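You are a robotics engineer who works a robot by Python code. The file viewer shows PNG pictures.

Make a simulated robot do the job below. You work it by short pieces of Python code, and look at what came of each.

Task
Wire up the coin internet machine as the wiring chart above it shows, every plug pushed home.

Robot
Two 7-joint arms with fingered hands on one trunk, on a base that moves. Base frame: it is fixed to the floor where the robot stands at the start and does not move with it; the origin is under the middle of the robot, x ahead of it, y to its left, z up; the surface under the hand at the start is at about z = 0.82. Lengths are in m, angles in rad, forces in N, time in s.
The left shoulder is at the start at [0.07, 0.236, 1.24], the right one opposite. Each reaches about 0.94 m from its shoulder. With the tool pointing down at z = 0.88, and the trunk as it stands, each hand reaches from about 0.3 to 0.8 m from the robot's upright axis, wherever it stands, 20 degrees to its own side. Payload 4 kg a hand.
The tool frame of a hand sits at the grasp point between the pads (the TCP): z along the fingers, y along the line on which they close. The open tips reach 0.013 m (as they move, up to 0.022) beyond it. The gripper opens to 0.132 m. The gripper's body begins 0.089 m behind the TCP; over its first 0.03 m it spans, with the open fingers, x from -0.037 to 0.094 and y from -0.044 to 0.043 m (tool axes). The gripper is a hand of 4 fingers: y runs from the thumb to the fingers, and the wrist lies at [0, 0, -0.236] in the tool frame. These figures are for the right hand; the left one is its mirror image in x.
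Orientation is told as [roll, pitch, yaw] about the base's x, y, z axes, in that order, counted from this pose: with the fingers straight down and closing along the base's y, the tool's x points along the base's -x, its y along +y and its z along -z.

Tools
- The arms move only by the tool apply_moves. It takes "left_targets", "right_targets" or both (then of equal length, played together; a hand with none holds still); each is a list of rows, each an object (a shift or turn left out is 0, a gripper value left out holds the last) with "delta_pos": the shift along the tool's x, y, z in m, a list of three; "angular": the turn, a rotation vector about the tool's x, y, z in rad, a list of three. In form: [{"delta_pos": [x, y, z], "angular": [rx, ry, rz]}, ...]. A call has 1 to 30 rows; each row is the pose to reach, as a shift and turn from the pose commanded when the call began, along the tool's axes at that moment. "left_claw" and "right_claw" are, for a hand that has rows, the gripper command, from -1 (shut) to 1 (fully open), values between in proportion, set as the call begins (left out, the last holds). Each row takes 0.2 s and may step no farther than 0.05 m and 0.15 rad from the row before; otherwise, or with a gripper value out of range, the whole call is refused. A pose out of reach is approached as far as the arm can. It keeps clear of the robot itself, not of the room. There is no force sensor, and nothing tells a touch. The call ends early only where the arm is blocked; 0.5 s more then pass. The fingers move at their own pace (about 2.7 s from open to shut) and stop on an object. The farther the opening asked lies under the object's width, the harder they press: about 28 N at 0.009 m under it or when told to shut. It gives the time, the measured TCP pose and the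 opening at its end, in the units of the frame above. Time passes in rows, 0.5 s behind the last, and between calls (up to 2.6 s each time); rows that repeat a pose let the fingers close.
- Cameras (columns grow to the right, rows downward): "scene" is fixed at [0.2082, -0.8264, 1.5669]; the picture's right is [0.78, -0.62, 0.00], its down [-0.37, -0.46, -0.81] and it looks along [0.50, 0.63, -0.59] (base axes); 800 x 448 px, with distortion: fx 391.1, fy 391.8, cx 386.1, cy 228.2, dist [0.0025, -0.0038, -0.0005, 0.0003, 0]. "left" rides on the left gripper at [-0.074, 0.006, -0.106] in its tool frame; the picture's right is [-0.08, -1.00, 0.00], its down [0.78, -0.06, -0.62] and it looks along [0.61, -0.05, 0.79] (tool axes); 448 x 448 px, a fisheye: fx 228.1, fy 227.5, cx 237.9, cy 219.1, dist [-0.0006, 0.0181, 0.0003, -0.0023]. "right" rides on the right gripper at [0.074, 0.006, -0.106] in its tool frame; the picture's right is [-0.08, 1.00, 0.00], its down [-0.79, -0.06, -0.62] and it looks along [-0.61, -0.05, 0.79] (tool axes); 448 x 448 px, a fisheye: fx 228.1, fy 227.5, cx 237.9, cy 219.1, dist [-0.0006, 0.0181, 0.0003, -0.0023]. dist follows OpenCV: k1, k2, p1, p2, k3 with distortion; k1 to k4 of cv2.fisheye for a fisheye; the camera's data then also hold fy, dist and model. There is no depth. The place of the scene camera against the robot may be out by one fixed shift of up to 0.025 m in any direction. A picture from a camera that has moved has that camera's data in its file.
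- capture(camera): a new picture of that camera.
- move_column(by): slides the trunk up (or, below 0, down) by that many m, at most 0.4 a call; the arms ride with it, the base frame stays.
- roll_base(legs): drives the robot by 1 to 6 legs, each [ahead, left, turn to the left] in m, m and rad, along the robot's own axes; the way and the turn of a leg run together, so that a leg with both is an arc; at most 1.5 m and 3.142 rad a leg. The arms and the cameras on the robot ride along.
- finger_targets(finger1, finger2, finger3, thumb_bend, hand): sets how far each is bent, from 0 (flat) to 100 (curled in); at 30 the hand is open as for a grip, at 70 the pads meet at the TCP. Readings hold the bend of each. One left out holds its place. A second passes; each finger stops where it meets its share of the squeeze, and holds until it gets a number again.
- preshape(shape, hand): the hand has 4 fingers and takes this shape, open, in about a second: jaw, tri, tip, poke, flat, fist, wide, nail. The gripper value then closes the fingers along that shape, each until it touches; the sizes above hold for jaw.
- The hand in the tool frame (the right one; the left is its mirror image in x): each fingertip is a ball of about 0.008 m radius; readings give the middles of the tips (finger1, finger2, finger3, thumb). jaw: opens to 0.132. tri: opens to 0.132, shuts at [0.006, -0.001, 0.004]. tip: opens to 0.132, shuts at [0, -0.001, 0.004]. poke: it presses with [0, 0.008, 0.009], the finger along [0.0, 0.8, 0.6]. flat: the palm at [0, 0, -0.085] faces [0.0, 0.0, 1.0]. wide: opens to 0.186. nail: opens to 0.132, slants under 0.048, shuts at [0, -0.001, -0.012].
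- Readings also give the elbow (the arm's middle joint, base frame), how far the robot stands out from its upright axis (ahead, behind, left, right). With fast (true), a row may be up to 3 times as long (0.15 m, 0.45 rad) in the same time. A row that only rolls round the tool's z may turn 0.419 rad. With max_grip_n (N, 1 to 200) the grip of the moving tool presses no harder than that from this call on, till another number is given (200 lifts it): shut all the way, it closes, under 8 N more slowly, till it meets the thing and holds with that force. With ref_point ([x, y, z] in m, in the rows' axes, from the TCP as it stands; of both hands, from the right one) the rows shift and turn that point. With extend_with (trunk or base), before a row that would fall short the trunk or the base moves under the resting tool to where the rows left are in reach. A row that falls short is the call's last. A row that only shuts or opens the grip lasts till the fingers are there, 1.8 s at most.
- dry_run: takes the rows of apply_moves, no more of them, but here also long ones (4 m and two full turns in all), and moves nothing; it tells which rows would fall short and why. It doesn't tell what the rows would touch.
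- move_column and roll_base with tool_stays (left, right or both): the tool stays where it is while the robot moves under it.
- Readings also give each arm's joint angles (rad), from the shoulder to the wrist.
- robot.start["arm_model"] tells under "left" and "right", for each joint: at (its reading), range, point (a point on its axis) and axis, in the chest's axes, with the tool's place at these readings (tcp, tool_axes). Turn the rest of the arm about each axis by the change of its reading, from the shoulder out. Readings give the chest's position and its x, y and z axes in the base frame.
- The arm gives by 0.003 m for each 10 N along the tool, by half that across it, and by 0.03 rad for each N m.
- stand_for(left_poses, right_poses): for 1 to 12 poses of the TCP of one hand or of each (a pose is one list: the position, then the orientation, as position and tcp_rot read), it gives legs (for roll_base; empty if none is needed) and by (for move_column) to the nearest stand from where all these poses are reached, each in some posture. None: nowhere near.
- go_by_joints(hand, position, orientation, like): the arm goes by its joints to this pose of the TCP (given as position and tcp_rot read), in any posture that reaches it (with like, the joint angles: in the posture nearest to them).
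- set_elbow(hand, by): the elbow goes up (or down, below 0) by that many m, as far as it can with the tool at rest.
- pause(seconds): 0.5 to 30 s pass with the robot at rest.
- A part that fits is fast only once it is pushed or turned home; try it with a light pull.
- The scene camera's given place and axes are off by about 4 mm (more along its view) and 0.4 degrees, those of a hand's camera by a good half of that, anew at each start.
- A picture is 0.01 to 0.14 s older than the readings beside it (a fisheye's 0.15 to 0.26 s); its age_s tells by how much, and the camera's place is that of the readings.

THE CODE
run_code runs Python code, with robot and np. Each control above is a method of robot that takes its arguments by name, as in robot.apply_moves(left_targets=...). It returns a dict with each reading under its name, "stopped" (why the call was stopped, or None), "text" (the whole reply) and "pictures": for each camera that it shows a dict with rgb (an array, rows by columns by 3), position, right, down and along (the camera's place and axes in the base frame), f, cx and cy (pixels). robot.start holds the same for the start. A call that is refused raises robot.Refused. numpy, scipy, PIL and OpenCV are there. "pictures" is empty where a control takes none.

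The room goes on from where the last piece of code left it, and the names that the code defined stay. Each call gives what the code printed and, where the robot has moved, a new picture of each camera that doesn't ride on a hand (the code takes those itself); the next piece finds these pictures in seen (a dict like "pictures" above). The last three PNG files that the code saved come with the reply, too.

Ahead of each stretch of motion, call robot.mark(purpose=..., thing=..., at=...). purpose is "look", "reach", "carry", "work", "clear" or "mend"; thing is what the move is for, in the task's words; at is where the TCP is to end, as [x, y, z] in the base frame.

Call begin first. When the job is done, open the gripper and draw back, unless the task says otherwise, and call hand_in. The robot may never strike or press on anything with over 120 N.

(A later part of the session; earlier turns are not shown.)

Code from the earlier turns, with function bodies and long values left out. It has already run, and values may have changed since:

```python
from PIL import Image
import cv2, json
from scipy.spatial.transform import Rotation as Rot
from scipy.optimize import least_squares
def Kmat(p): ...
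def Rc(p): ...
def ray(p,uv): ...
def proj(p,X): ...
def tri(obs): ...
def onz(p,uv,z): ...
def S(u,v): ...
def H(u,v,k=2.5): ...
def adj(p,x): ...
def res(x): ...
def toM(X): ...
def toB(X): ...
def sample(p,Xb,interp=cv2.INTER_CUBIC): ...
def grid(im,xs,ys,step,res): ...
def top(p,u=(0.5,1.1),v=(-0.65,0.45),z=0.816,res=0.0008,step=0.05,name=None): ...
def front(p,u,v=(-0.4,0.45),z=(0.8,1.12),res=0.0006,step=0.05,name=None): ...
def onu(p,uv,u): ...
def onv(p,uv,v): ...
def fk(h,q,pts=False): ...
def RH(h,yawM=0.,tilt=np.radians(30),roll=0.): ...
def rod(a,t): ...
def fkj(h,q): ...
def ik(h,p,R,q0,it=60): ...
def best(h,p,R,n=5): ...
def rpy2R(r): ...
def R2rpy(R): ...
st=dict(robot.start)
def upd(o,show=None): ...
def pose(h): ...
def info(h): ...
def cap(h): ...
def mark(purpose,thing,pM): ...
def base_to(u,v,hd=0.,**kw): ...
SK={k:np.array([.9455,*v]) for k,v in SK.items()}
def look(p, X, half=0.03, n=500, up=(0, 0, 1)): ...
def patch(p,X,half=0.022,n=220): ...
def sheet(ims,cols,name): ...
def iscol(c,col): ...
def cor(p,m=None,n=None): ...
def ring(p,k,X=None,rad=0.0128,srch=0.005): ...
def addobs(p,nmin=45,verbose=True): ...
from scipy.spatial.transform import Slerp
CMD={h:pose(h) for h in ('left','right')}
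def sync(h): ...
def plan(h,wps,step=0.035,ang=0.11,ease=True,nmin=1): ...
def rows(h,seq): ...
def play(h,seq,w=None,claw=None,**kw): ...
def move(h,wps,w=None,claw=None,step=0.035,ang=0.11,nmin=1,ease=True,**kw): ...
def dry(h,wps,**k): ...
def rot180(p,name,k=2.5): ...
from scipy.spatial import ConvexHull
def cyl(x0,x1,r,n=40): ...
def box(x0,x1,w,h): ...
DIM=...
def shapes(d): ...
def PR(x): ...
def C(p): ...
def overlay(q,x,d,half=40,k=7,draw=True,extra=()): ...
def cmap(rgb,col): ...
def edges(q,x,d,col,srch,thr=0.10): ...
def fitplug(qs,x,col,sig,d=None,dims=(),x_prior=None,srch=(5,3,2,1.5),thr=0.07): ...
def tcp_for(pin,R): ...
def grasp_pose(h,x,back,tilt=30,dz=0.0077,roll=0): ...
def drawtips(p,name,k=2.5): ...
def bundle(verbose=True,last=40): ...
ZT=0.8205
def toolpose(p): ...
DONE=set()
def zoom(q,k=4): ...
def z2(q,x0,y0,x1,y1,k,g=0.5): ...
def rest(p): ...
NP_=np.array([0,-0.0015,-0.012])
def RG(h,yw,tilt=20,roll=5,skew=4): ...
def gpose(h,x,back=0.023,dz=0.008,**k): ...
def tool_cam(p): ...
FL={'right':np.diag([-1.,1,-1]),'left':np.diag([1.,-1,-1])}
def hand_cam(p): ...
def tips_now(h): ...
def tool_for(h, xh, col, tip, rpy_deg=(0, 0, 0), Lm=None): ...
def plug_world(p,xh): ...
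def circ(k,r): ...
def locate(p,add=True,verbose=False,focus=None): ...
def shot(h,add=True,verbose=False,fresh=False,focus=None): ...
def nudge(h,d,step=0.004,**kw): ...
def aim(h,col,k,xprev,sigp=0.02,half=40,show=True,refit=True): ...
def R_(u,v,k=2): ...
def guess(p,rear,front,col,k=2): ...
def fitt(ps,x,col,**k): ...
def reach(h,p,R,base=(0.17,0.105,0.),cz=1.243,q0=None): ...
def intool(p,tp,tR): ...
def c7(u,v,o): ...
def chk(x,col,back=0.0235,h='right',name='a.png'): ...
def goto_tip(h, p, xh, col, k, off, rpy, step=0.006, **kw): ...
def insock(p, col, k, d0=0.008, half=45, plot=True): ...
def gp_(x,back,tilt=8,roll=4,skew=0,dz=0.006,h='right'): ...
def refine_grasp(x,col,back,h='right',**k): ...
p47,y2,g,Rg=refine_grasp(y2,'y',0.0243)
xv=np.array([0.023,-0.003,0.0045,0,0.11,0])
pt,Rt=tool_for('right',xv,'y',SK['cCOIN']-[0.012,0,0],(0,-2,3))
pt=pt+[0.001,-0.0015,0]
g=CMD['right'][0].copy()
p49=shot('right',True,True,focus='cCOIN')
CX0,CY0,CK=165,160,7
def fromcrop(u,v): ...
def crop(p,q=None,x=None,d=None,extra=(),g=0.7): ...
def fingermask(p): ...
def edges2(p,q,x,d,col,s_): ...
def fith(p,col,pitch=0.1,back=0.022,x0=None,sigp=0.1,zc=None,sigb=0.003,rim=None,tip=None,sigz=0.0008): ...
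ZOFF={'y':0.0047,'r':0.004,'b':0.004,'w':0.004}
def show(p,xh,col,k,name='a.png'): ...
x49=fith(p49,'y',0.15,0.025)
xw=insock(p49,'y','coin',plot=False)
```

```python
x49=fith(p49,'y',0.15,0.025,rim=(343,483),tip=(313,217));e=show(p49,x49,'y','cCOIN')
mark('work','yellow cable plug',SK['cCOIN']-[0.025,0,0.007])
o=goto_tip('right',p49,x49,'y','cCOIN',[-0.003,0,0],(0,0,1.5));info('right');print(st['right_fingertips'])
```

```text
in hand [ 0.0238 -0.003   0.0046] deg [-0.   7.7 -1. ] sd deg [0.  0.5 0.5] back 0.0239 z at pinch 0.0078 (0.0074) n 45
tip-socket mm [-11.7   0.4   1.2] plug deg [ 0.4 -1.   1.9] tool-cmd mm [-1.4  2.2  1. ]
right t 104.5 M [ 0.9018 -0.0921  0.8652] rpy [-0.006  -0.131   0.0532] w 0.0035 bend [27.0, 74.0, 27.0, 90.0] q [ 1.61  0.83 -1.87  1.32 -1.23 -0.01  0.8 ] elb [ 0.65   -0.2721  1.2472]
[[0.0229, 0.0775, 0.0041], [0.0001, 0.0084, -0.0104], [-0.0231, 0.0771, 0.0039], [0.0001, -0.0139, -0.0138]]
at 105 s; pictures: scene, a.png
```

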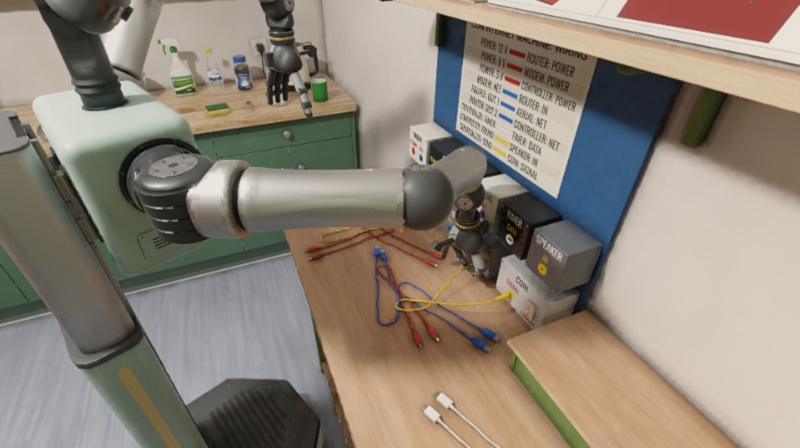

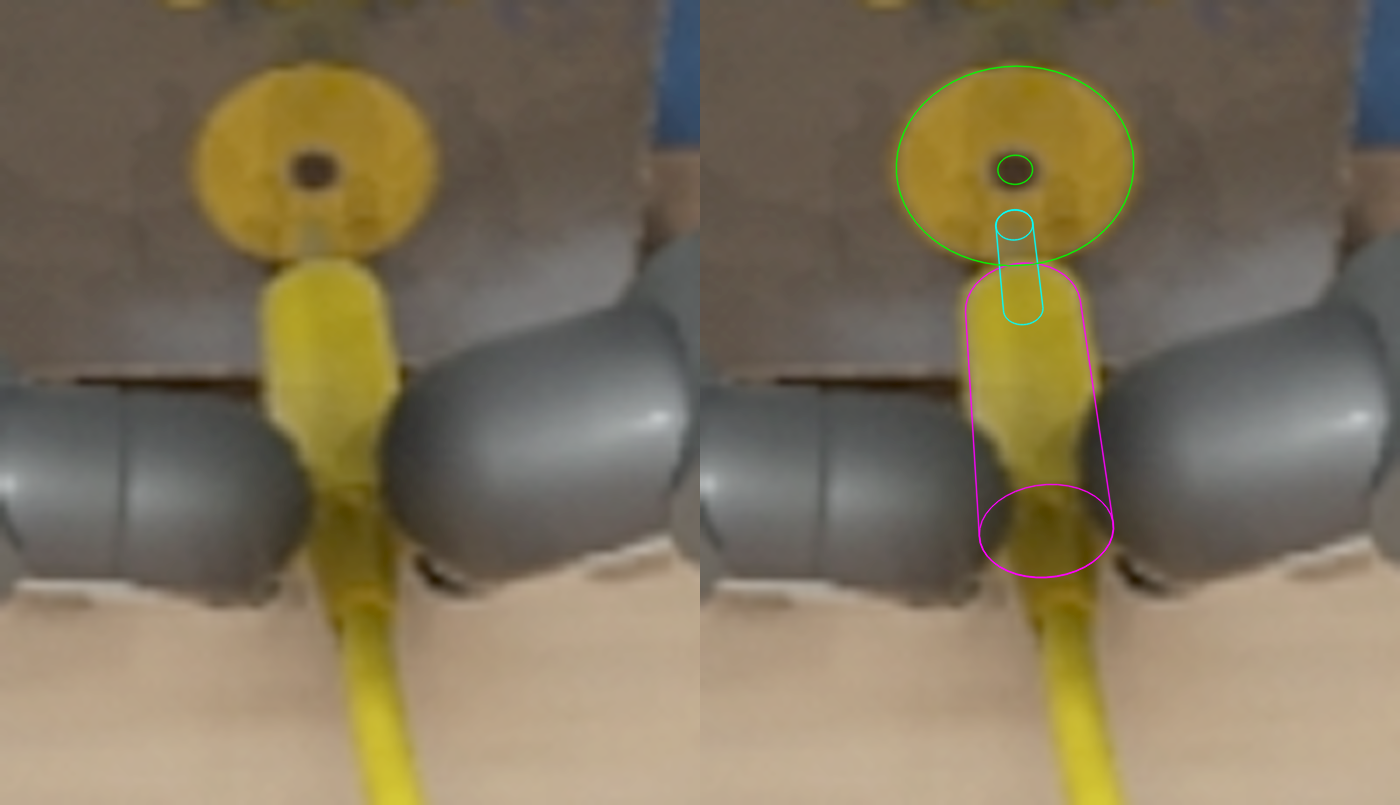

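```python
p50=shot('right',False,True,focus='cCOIN');e=show(p50,x49,'y','cCOIN')
```

```text
rings [('cNET', 67, 0.0118), ('cCOIN', 61, 0.0119)] n [-0.003   0.0005 -0.0008  0.0034  0.001  -0.0001]
tip-socket mm [-5.8 -0.2  0.2] plug deg [0.  0.2 1.8] tool-cmd mm [-4.2  1.8  1.4]
at 105 s; pictures: a.png
```

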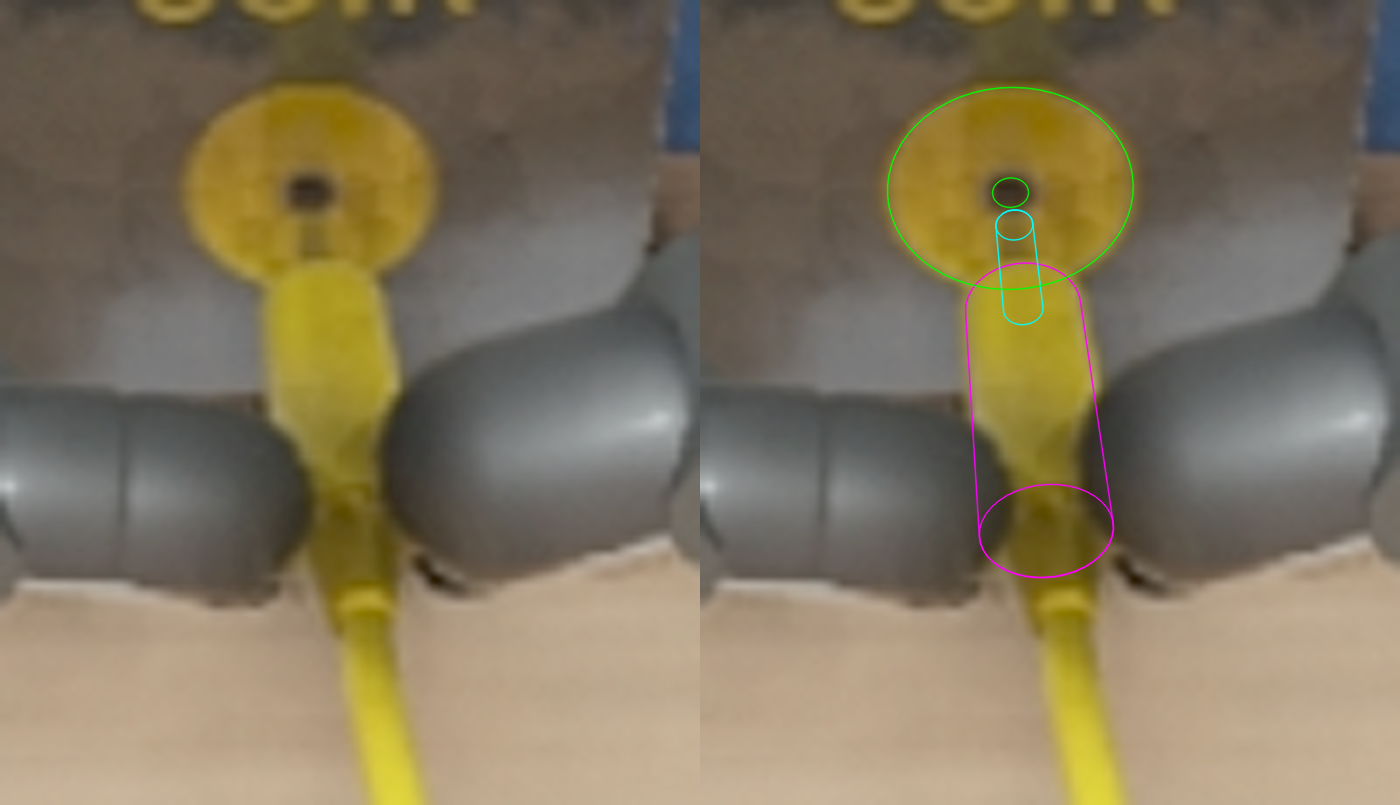

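```python
o=upd(robot.pause(seconds=0.5));info('right');print(CMD['right'][0])
p51=shot('right',False,True,fresh=True,focus='cCOIN');e=show(p51,x49,'y','cCOIN')
print(tips_now('right')-(CMD['right'][0]+np.array(st['right_fingertips'])@CMD['right'][1].T))
```

```text
right t 105.0 M [ 0.902  -0.0925  0.8653] rpy [-0.006  -0.132   0.0512] w 0.0035 bend [27.0, 74.0, 27.0, 90.0] q [ 1.61  0.83 -1.87  1.32 -1.23 -0.01  0.8 ] elb [ 0.6471 -0.2719  1.2487]
[ 0.9037 -0.0944  0.8638]
rings [('cCOIN', 61, 0.0121)] n [-0.0005  0.     -0.0008  0.0002  0.0011 -0.0001]
tip-socket mm [-3.3 -0.4 -0. ] plug deg [-0.2  0.1  1.8] tool-cmd mm [-1.8  1.6  1.1]
[[-0.0028  0.0005  0.0007]
 [-0.0025  0.0005 -0.    ]
 [-0.0024  0.0013  0.0006]
 [-0.0022  0.0012 -0.0005]]
at 105 s; pictures: scene, a.png
```

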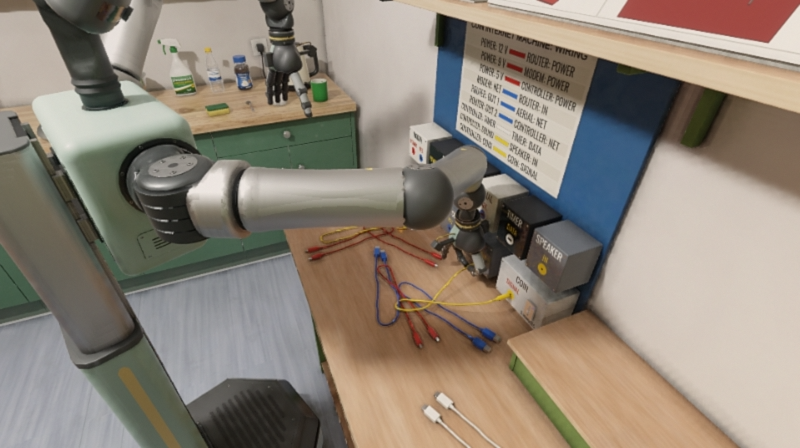

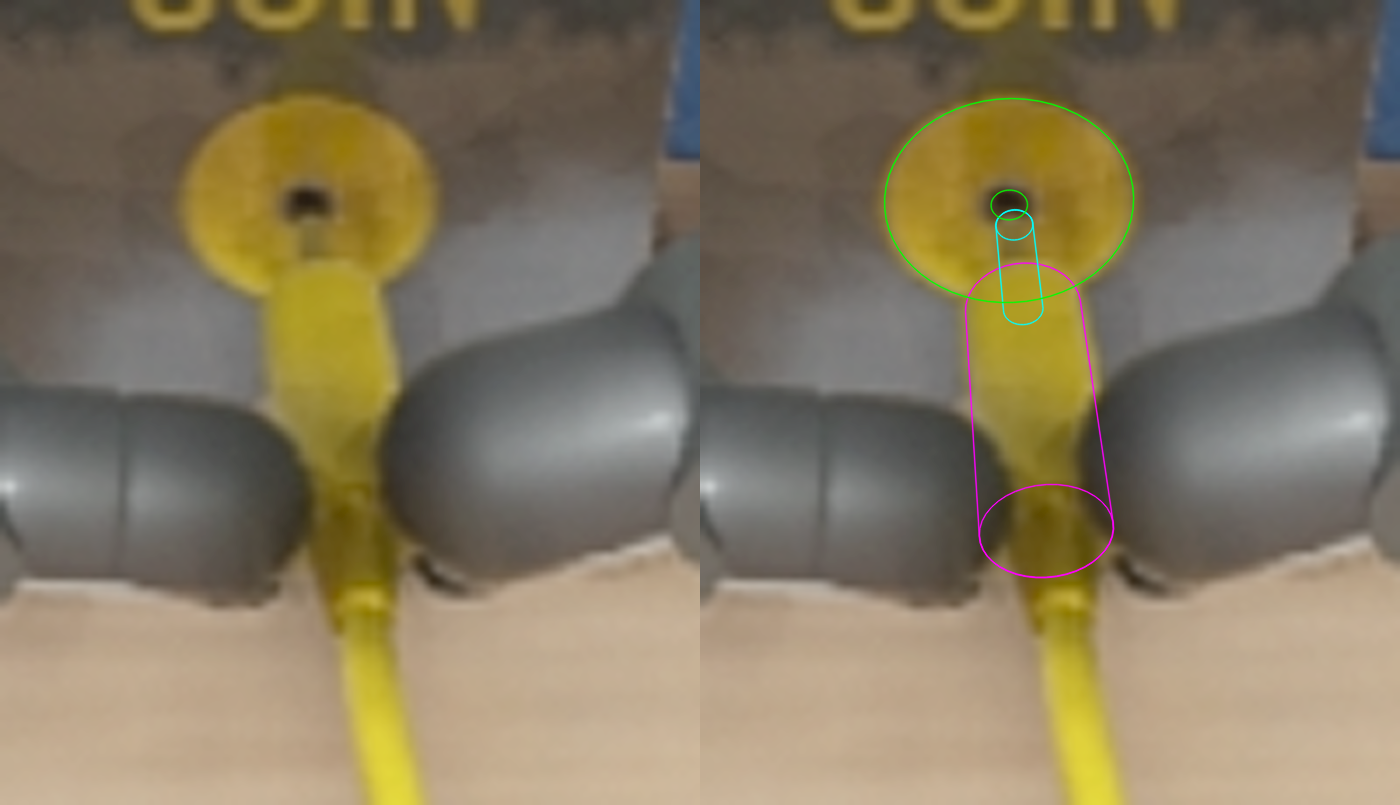

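```python
def resync(h):
    d=(tips_now(h)-(CMD[h][0]+np.array(st[h+'_fingertips'])@CMD[h][1].T)).mean(0);CMD[h]=(CMD[h][0]+d,CMD[h][1]);return d
def still(h,focus=None,add=False,verbose=False):
    upd(robot.pause(seconds=0.5));return shot(h,add,verbose,fresh=True,focus=focus)
resync('right')
PS=[p51]
for d in ([0.005,0.0004,0],[0.003,0.0002,0],[0.003,0.0001,0]):
    nudge('right',d,step=0.003,ease=False);p=still('right','cCOIN');PS.append(p);tp,tR=toolpose(p)
    xw=plug_world(p,x49);print('lag mm',((tp-CMD['right'][0])*1000).round(1),'tip if no slip',((xw[:3]+PR(xw)@[0.013,0,0]-SK['cCOIN'])*1000).round(1),R2rpy(tR)-R2rpy(CMD['right'][1]),st['chest position'],st['right_grip_width'])
sheet([z2(p,180,175,245,260,7,0.7) for p in PS],4,'a.png')
```

```text
lag mm [1.  0.3 0.7] tip if no slip [ 1.9 -0.4 -0.2] [ 0.     -0.0042  0.0046] [0.1928, 0.0049, 1.2469] 0.0033
lag mm [0.9 0.9 0.1] tip if no slip [ 4.8  0.4 -0.8] [ 0.0008 -0.0042  0.005 ] [0.1927, 0.0049, 1.2469] 0.0026
lag mm [-0.9  0.6  0.2] tip if no slip [ 6.1  0.2 -0.8] [-0.0005 -0.0015  0.0057] [0.1909, 0.0062, 1.2466] 0.0026
at 109 s; pictures: scene, a.png
```

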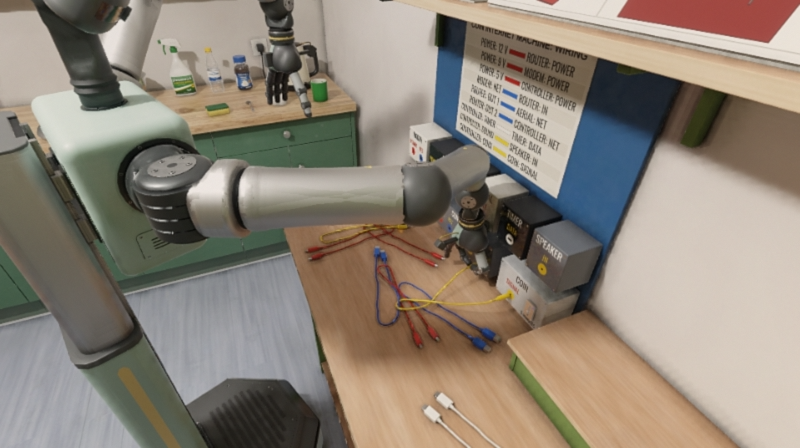

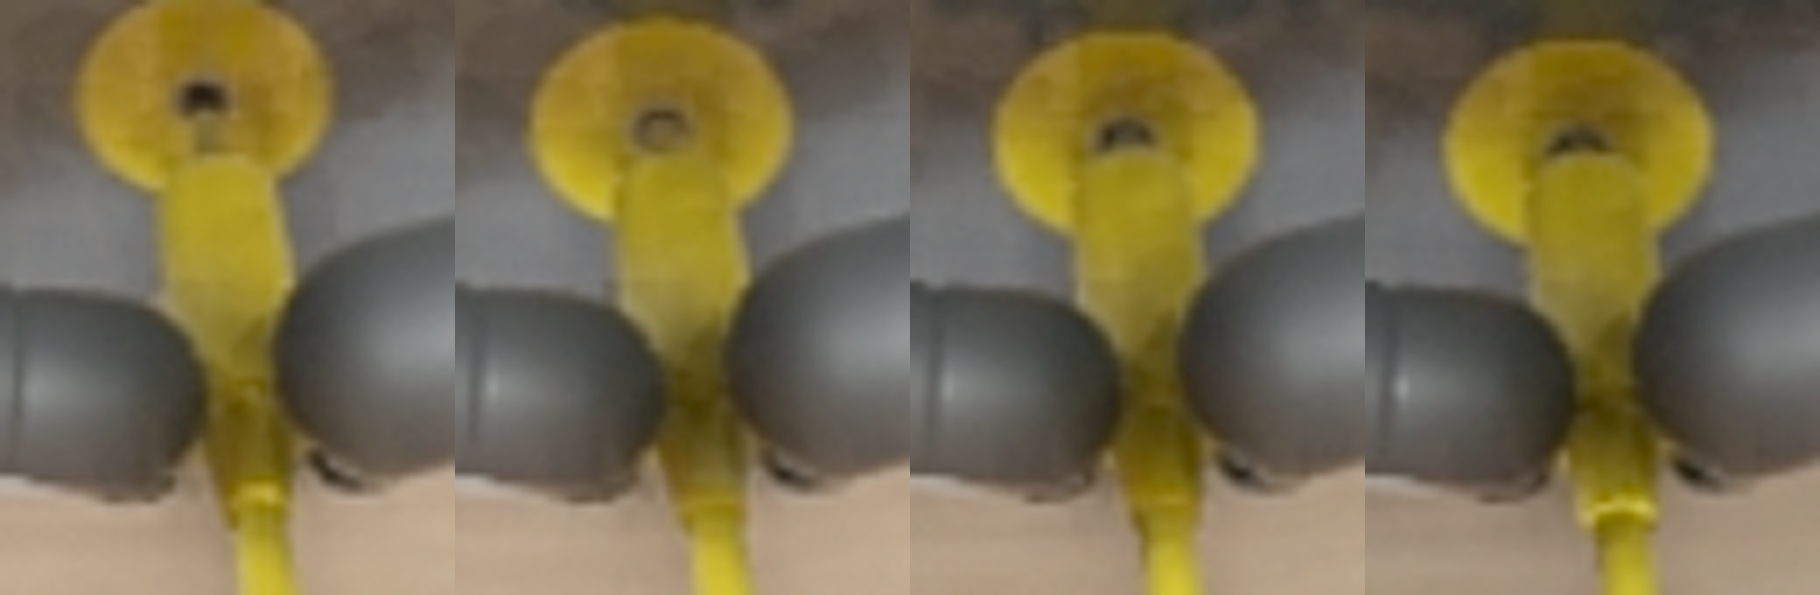

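```python
c0,Rc0=CMD['right'];c0=c0.copy()
seq=[(c0+[0.003*min(1,(i+1)/4),0.001*np.cos(i*np.pi/2),0.001*np.sin(i*np.pi/2)+0.0005],Rc0) for i in range(8)]+[(c0+[0.003,0,0.0005],Rc0)]
play('right',seq,w=0.0,max_grip_n=28);p=still('right','cCOIN');PS.append(p);tp,tR=toolpose(p)
xw=plug_world(p,x49);print('lag mm',((tp-CMD['right'][0])*1000).round(1),'tip if no slip',((xw[:3]+PR(xw)@[0.013,0,0]-SK['cCOIN'])*1000).round(1),R2rpy(tR)-R2rpy(CMD['right'][1]),st['chest position'],st['chest axes'],st['robot x, y, heading'],st['right_grip_width'])
sheet([z2(p,180,175,245,260,9,0.7) for p in PS[-2:]],2,'a.png')
```

```text
lag mm [-2.6  0.3 -0.1] tip if no slip [ 7.4 -0.  -0.6] [-0.0007 -0.0008  0.0055] [0.1904, 0.0064, 1.2466] [[0.9967, 0.0817, -0.0022], [-0.0817, 0.9967, 0.0003], [0.0023, -0.0002, 1.0]] [0.1872, 0.0049, 0.079] 0.001
at 111 s; pictures: scene, a.png
```

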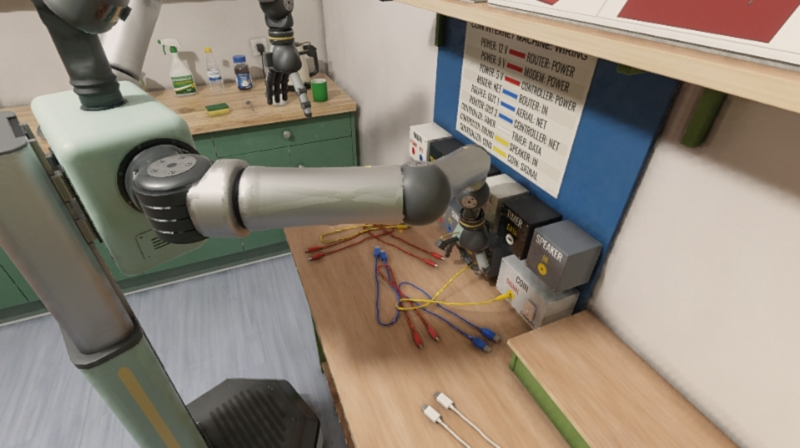

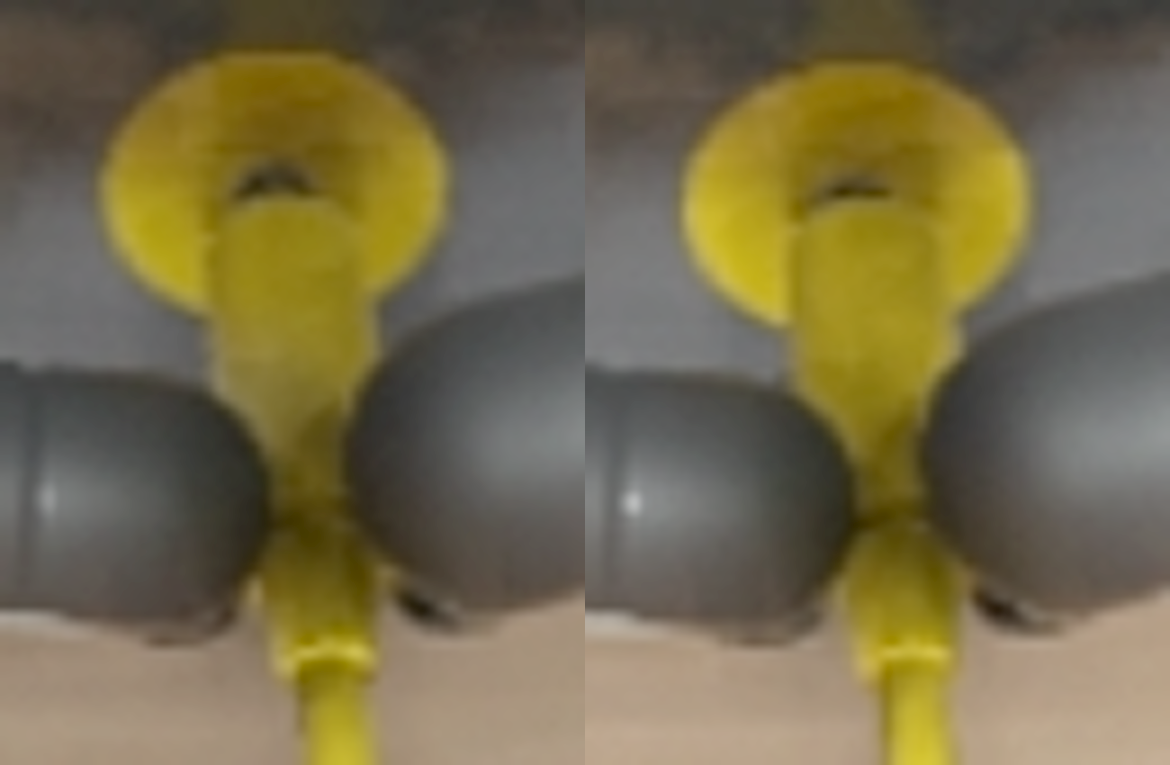

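```python
for d in ([-0.0035,0,0],[-0.003,0,0]):
    nudge('right',d,step=0.002,ease=False);p=still('right','cCOIN');PS.append(p);tp,tR=toolpose(p)
    xw=plug_world(p,x49);print('lag mm',((tp-CMD['right'][0])*1000).round(1),'tip if no slip',((xw[:3]+PR(xw)@[0.013,0,0]-SK['cCOIN'])*1000).round(1),R2rpy(tR)-R2rpy(CMD['right'][1]),st['chest position'],st['right_grip_width'])
sheet([z2(p,180,175,245,260,9,0.7) for p in PS[-3:]],3,'a.png')
```

```text
lag mm [0.7 0.5 0.3] tip if no slip [ 7.2  0.1 -0.1] [ 0.0001 -0.0033  0.0043] [0.1916, 0.0048, 1.2459] 0.0012
lag mm [3.6 0.6 0.3] tip if no slip [ 7.   0.2 -0.1] [ 0.0031 -0.0039  0.0024] [0.1912, 0.004, 1.2476] 0.0007
at 114 s; pictures: scene, a.png
```

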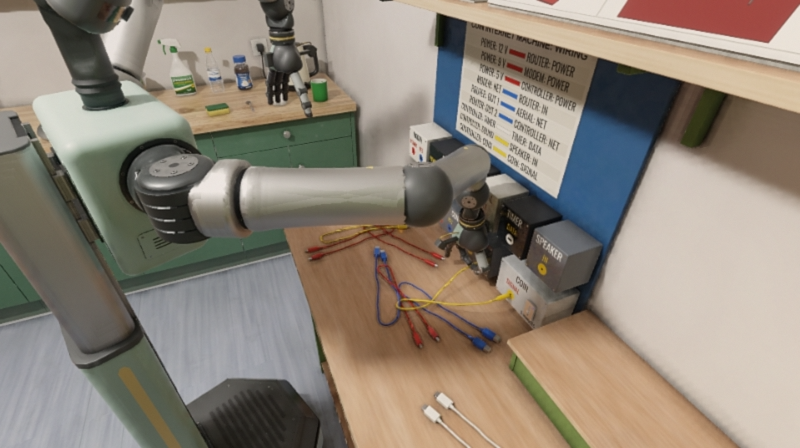

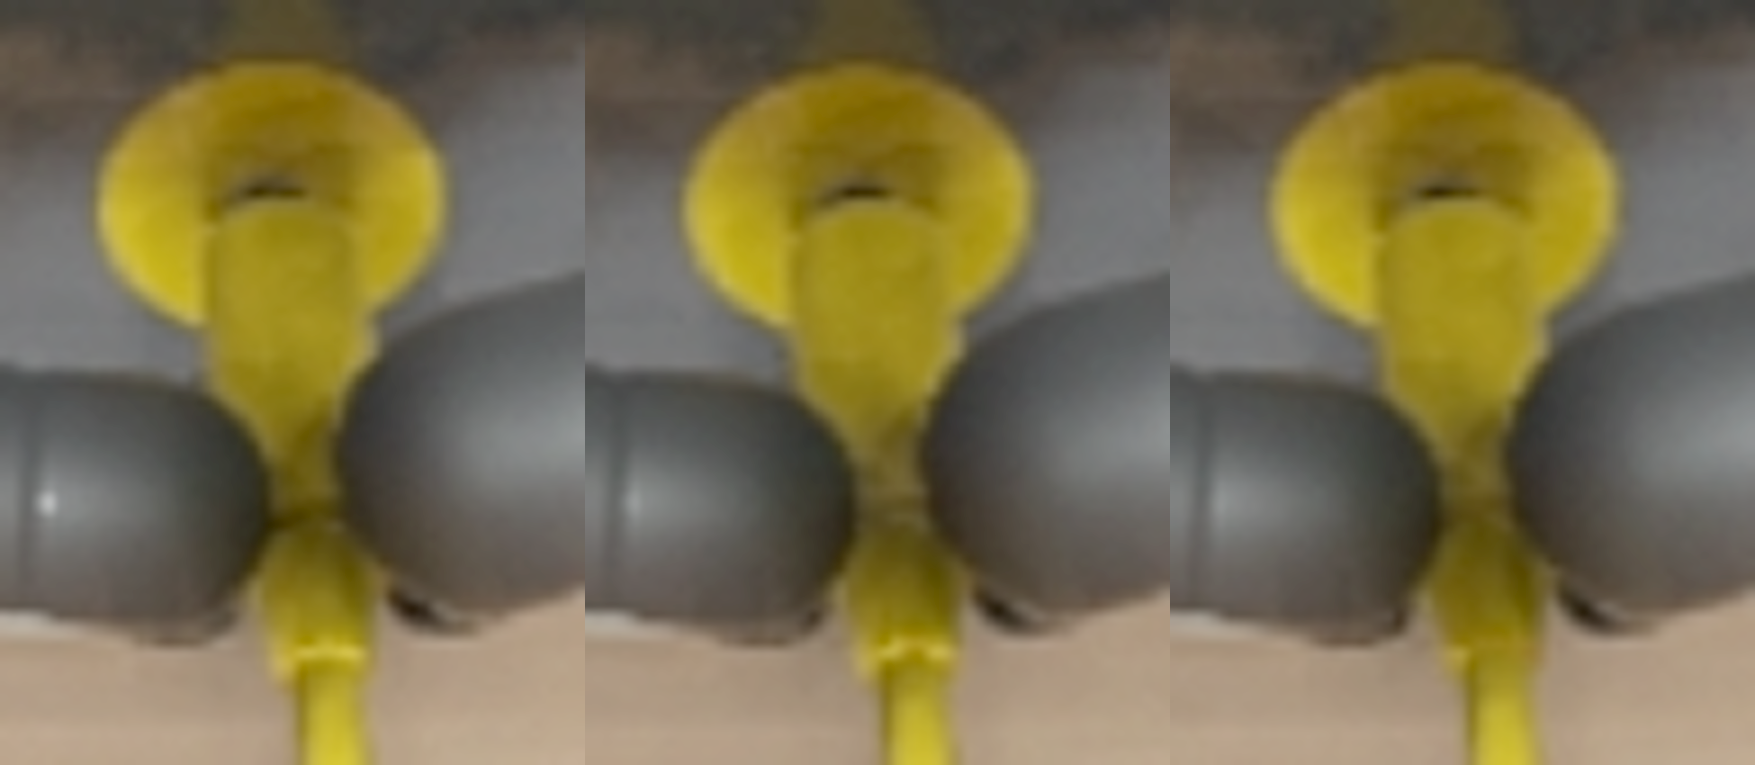

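```python
def clear(h,p=None,R=None):
    if p is None:p,R=CMD[h]
    T=p+np.array(st[h+'_fingertips'])@R.T;return ((SK['cTIM'][0]+0.0036*T[:,1]-T[:,0]-0.008)*1000).round(1)
print('tips clear of face mm',clear('right',tp,tR))
c0,Rc0=CMD['right'];c0=c0+[0.003,0,0];pn=c0+Rc0@np.array([0,-0.003,-0.0075])
seq=[]
for i in range(11):
    Rn=Rot.from_euler('z',np.radians(2.0)*min(1,i/6)).as_matrix()@Rc0;a=0.001*(0<i<10)
    seq.append((pn+[0.007*min(1,i/6),a*np.cos(i*np.pi/2),a*np.sin(i*np.pi/2)]-Rn@np.array([0,-0.003,-0.0075]),Rn))
play('right',seq);p=still('right','cCOIN');PS.append(p);tp,tR=toolpose(p)
xw=plug_world(p,x49);print('lag mm',((tp-CMD['right'][0])*1000).round(1),'front if no slip',((xw[:3]-SK['cCOIN'])*1000).round(1),R2rpy(tR)-R2rpy(CMD['right'][1]),st['chest position'],st['right_grip_width'],clear('right',tp,tR))
sheet([z2(p,180,175,245,260,9,0.7) for p in PS[-2:]],2,'a.png')
```

```text
tips clear of face mm [47.9 22.5  1.6 21.1]
lag mm [-4.9 -0.1 -0.6] front if no slip [-4.5 -0.2 -1.1] [-0.004   0.0024 -0.0044] [0.1898, 0.0056, 1.2459] 0.0006 [48.6 21.2  1.7 19.9]
at 117 s; pictures: scene, a.png
```

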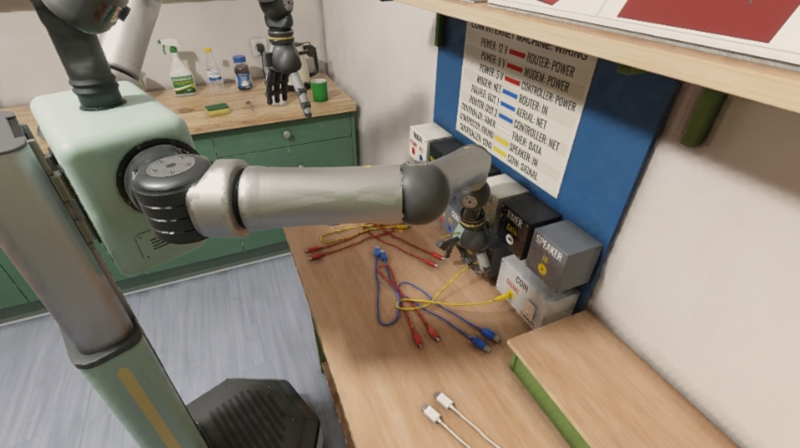

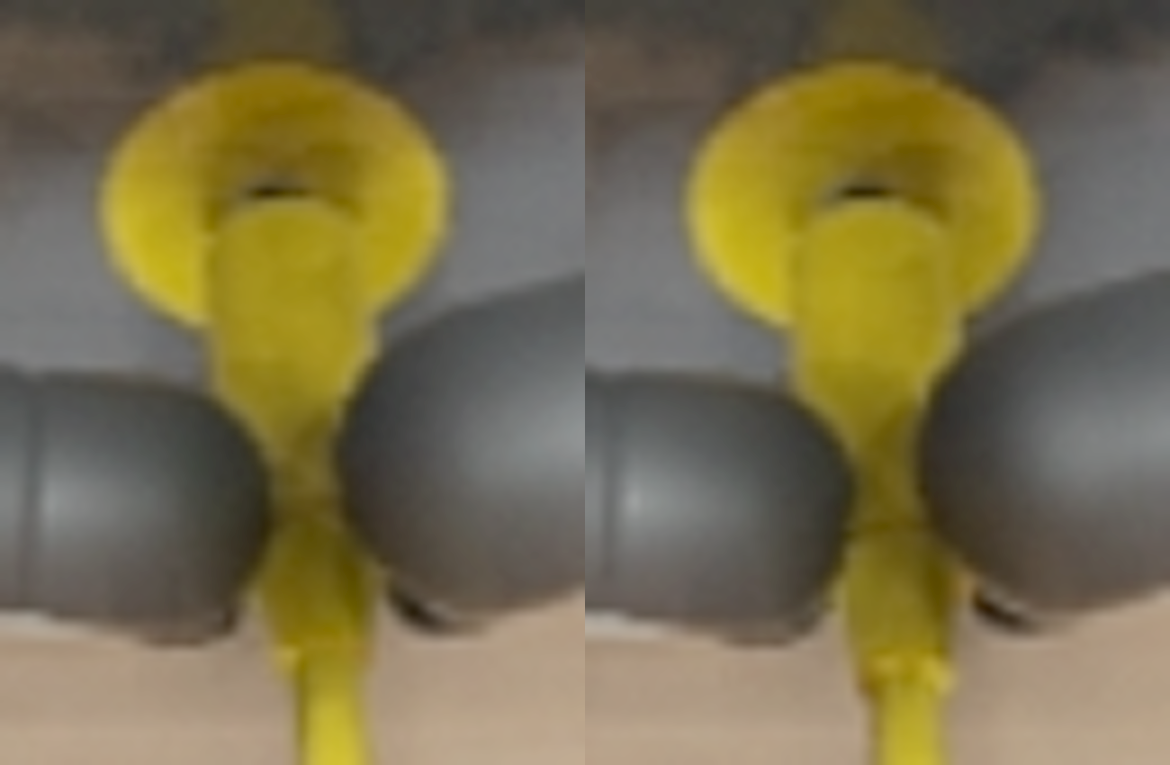

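```python
DONE.add('cCOIN')
mark('clear','yellow cable plug',CMD['right'][0]+[-0.02,0,0.04])
o=nudge('right',[-0.0055,0,0],step=0.003)
o=play('right',[CMD['right']],w=0.016)
c0=CMD['right'][0].copy()
Rv=RH('right',0,np.radians(8),np.radians(2))
o=move('right',[(c0+[-0.008,0,0.025],None)],step=0.012)
pz=cap('right')
hov=np.array([0.83,0.235,0.90])
mark('reach','second yellow cable plug',hov)
o=move('right',[(np.array([0.865,0.0,0.925]),None),(hov,Rv)],w=0.062,step=0.04);info('right');print(st['right_fingertips'])
p52=still('right',add=True,verbose=True);rot180(p52,'a.png',2.5)
top(C(p52),u=(0.68,0.95),v=(0.05,0.40),z=0.824,res=0.0003,step=0.02,name='b.png')
```

```text
right t 123.3 M [0.8288 0.2361 0.9007] rpy [ 0.036  -0.138  -0.0008] w 0.0619 bend [2.0, 53.0, 1.0, 42.0] q [ 1.69  0.1  -1.96  1.05 -1.23  0.16  1.34] elb [ 0.6536 -0.0247  1.2763]
[[0.0229, 0.1025, -0.0126], [-0.0002, 0.039, -0.0032], [-0.0223, 0.1026, -0.0127], [0.0002, -0.0401, -0.0025]]
rings [('OUT2', 68, 0.0121), ('12V', 71, 0.0122), ('9V', 72, 0.0121), ('5V', 72, 0.0121), ('cPOW', 63, 0.012)] n [ 0.0003 -0.0001  0.0003  0.0005 -0.0012 -0.0003]
at 124 s; pictures: scene, a.png, b.png
```

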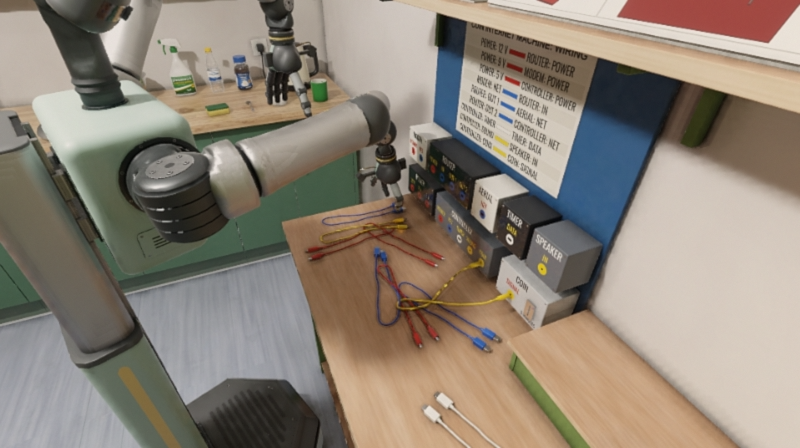

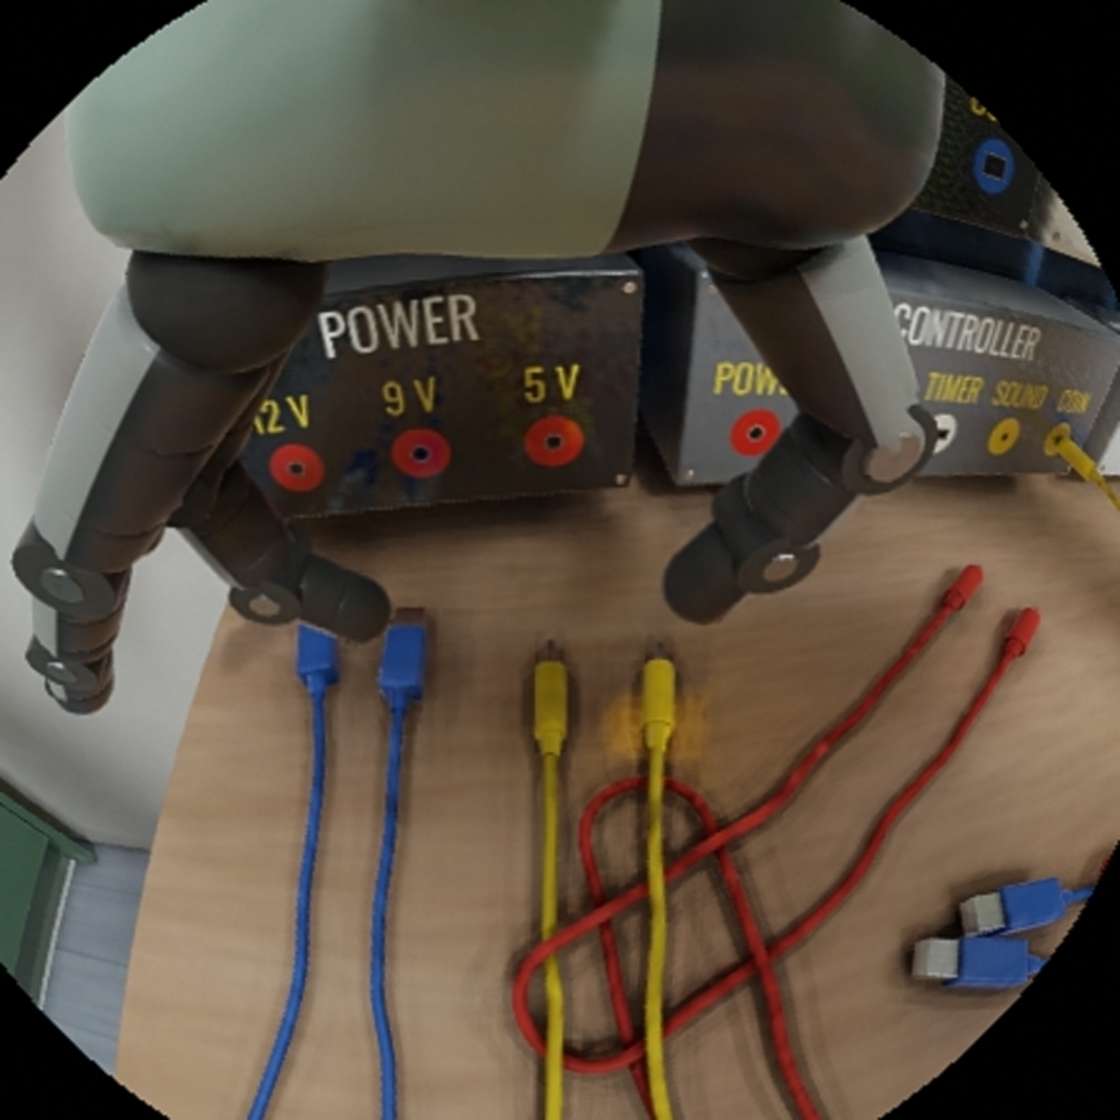

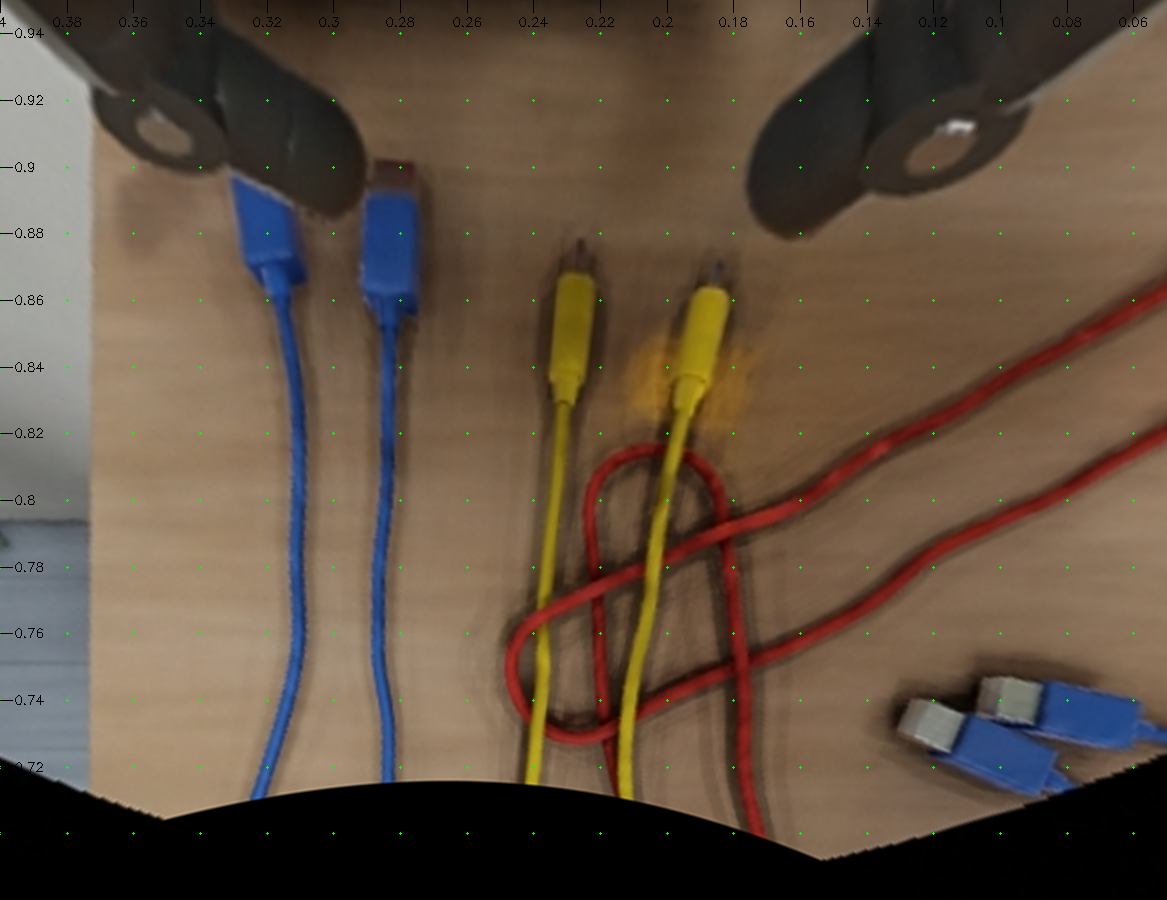

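```python
def tg(u,v,yw,col): return np.array([u,v,ZT+DIM[col]['H']/2,0,0,np.radians(yw)])
ya=fitt([p52],tg(0.860,0.186,-12,'y'),'y');yb=fitt([p52],tg(0.864,0.227,-4,'y'),'y')
def side(x,back,y,h):
    return np.r_[(x[:3]+Rot.from_euler('z',x[5]).apply([-back,y,0]))[:2],ZT+h]
Rs=RH('right',ya[5],np.radians(8),np.radians(-4))
F2=np.array([0,0.05,0.008])
o=move('right',[(side(ya,0.016,0.0185,0.035)-Rs@F2,Rs)],w=0.085,step=0.02,nmin=4);upd(robot.pause(seconds=0.5));print(st['right_fingertips'])
F2=np.array(st['right_fingertips'][1]);F2[0]=0
print([round(float((Rs@(np.array(t)-F2))[2]),4) for t in st['right_fingertips']])
o=move('right',[(side(ya,0.016,0.0185,0.013)-Rs@F2,Rs),(side(ya,0.016,0.024,0.0115)-Rs@F2,Rs),(side(ya,0.016,0.041,0.0115)-Rs@F2,Rs),(side(ya,0.016,0.041,0.022)-Rs@F2,Rs)],step=0.009)
g,Rg=gp_(ya,0.0243,roll=5)
o=move('right',[(g+[0,0,0.035],Rg),(g+[0,0,0.02],Rg)],w=0.02,step=0.006);info('right')
p53=still('right',add=True);rot180(p53,'a.png',2.5)
```

```text
fit [ 0.8586  0.1876  0.8259  0.      0.0003 -0.2228] sd [0.0003 0.0002 0.0003 0.0001 0.005  0.0118] n [72] {}
fit [ 0.8627  0.2273  0.826   0.     -0.0002 -0.1058] sd [0.0003 0.0002 0.0003 0.0001 0.005  0.0101] n [76] {}
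[[0.0229, 0.1025, -0.0126], [-0.0003, 0.0497, 0.0051], [-0.0223, 0.1026, -0.0127], [0.0007, -0.0522, 0.0029]]
[0.0106, 0.0, 0.017, 0.0092]
right t 129.4 M [0.8365 0.1945 0.8365] rpy [ 0.085  -0.14   -0.2308] w 0.0244 bend [2.0, 69.0, 1.0, 52.0] q [ 1.6   0.21 -2.01  1.15 -1.09  0.06  1.56] elb [ 0.6684 -0.0631  1.2446]
at 130 s; pictures: scene, a.png
```

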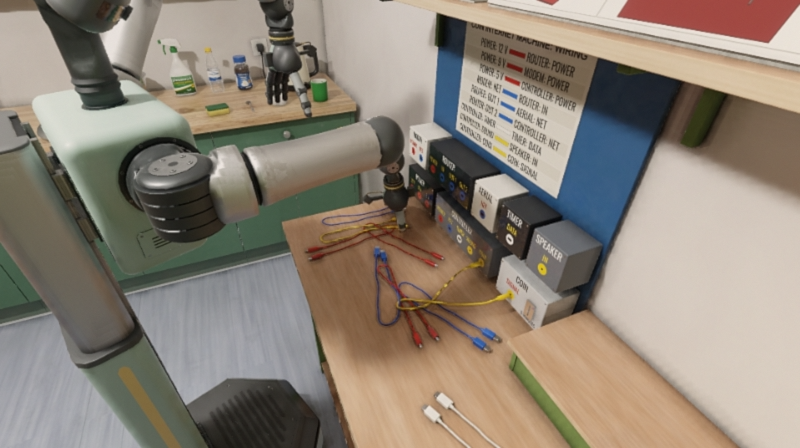

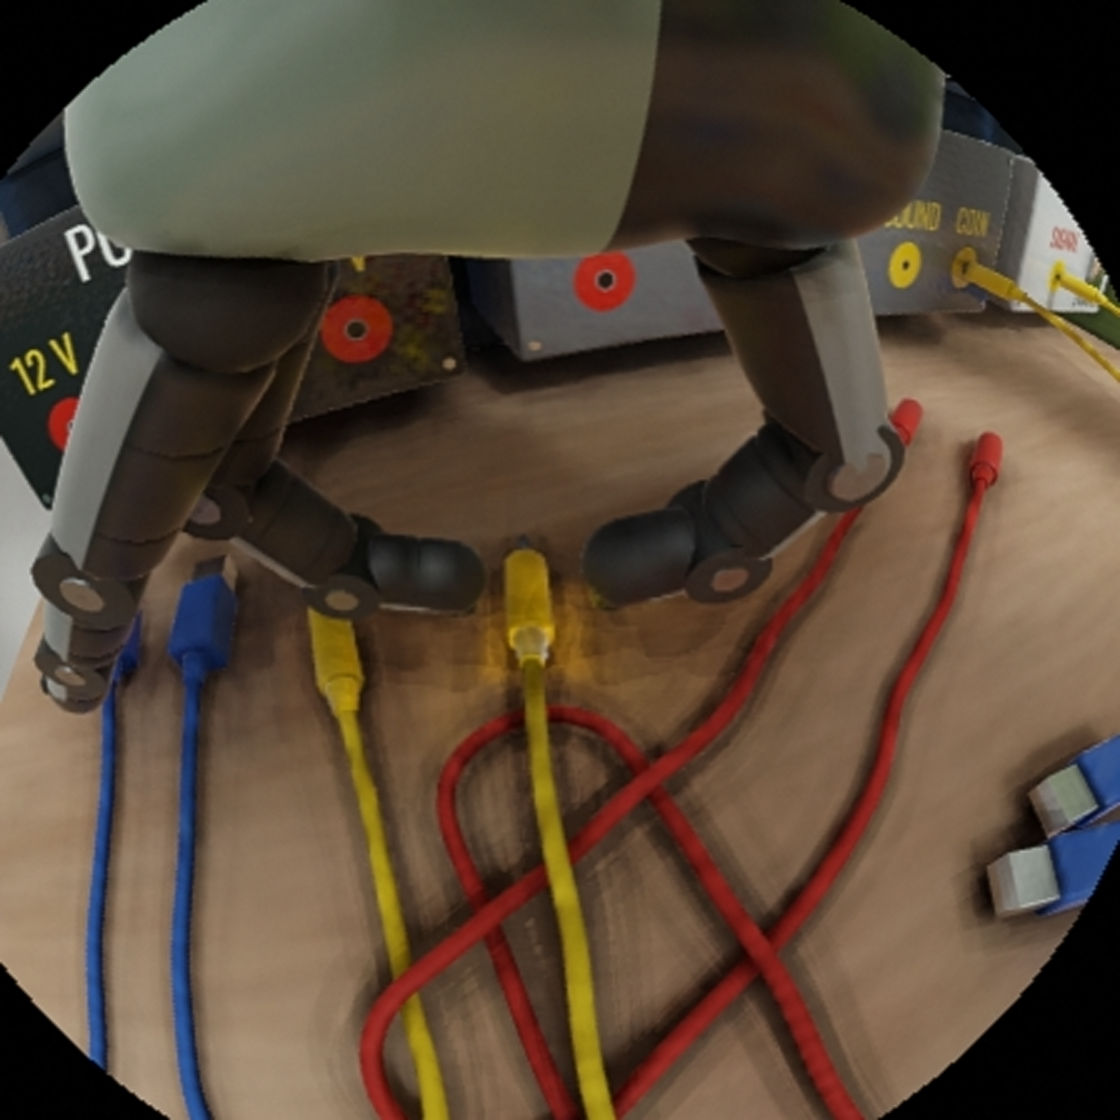

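```python
def descend(p,x,col,back,h='right',**k):
    tp,tR=toolpose(p);x=fitt([p],x,col);off=tp-CMD[h][0];print('tool-cmd mm',(off*1000).round(1))
    g,Rg=gp_(x,back,h=h,**k);g[:2]-=off[:2]
    mark('reach',THING,g)
    move(h,[(g+[0,0,0.01],Rg),(g,Rg)],step=0.008)
    p=still(h);tp,tR=toolpose(p);x=fitt([p],x,col)
    c=x[:3]+PR(x)@[-back,0,0];pn=tp+tR@NP_
    print('tool-cmd mm',((tp-CMD[h][0])*1000).round(1),'tips h',[float(round((tp+tR@t)[2]-ZT,4)) for t in np.array(st[h+'_fingertips'])],'pinch-plug (plug axes) mm',(PR(x).T@(pn-c)*1000).round(1))
    rot180(p,'a.png',2);return p,x
THING='second yellow cable plug'
p54,ya=descend(p53,ya,'y',0.0243,roll=5)
```

```text
fit [ 0.8582  0.1875  0.8262 -0.      0.0007 -0.2473] sd [0.0003 0.0001 0.0003 0.0001 0.005  0.0075] n [94] {}
tool-cmd mm [-0.4 -1.4  1.4]
fit [ 0.8592  0.1871  0.8259 -0.      0.0048 -0.2414] sd [0.0003 0.0001 0.0003 0.0001 0.0049 0.0063] n [107] {}
tool-cmd mm [ 1.2 -1.7  3.4] tips h [0.0156, 0.0101, 0.0225, 0.0095] pinch-plug (plug axes) mm [0.6 0.4 4. ]
at 132 s; pictures: scene, a.png
```

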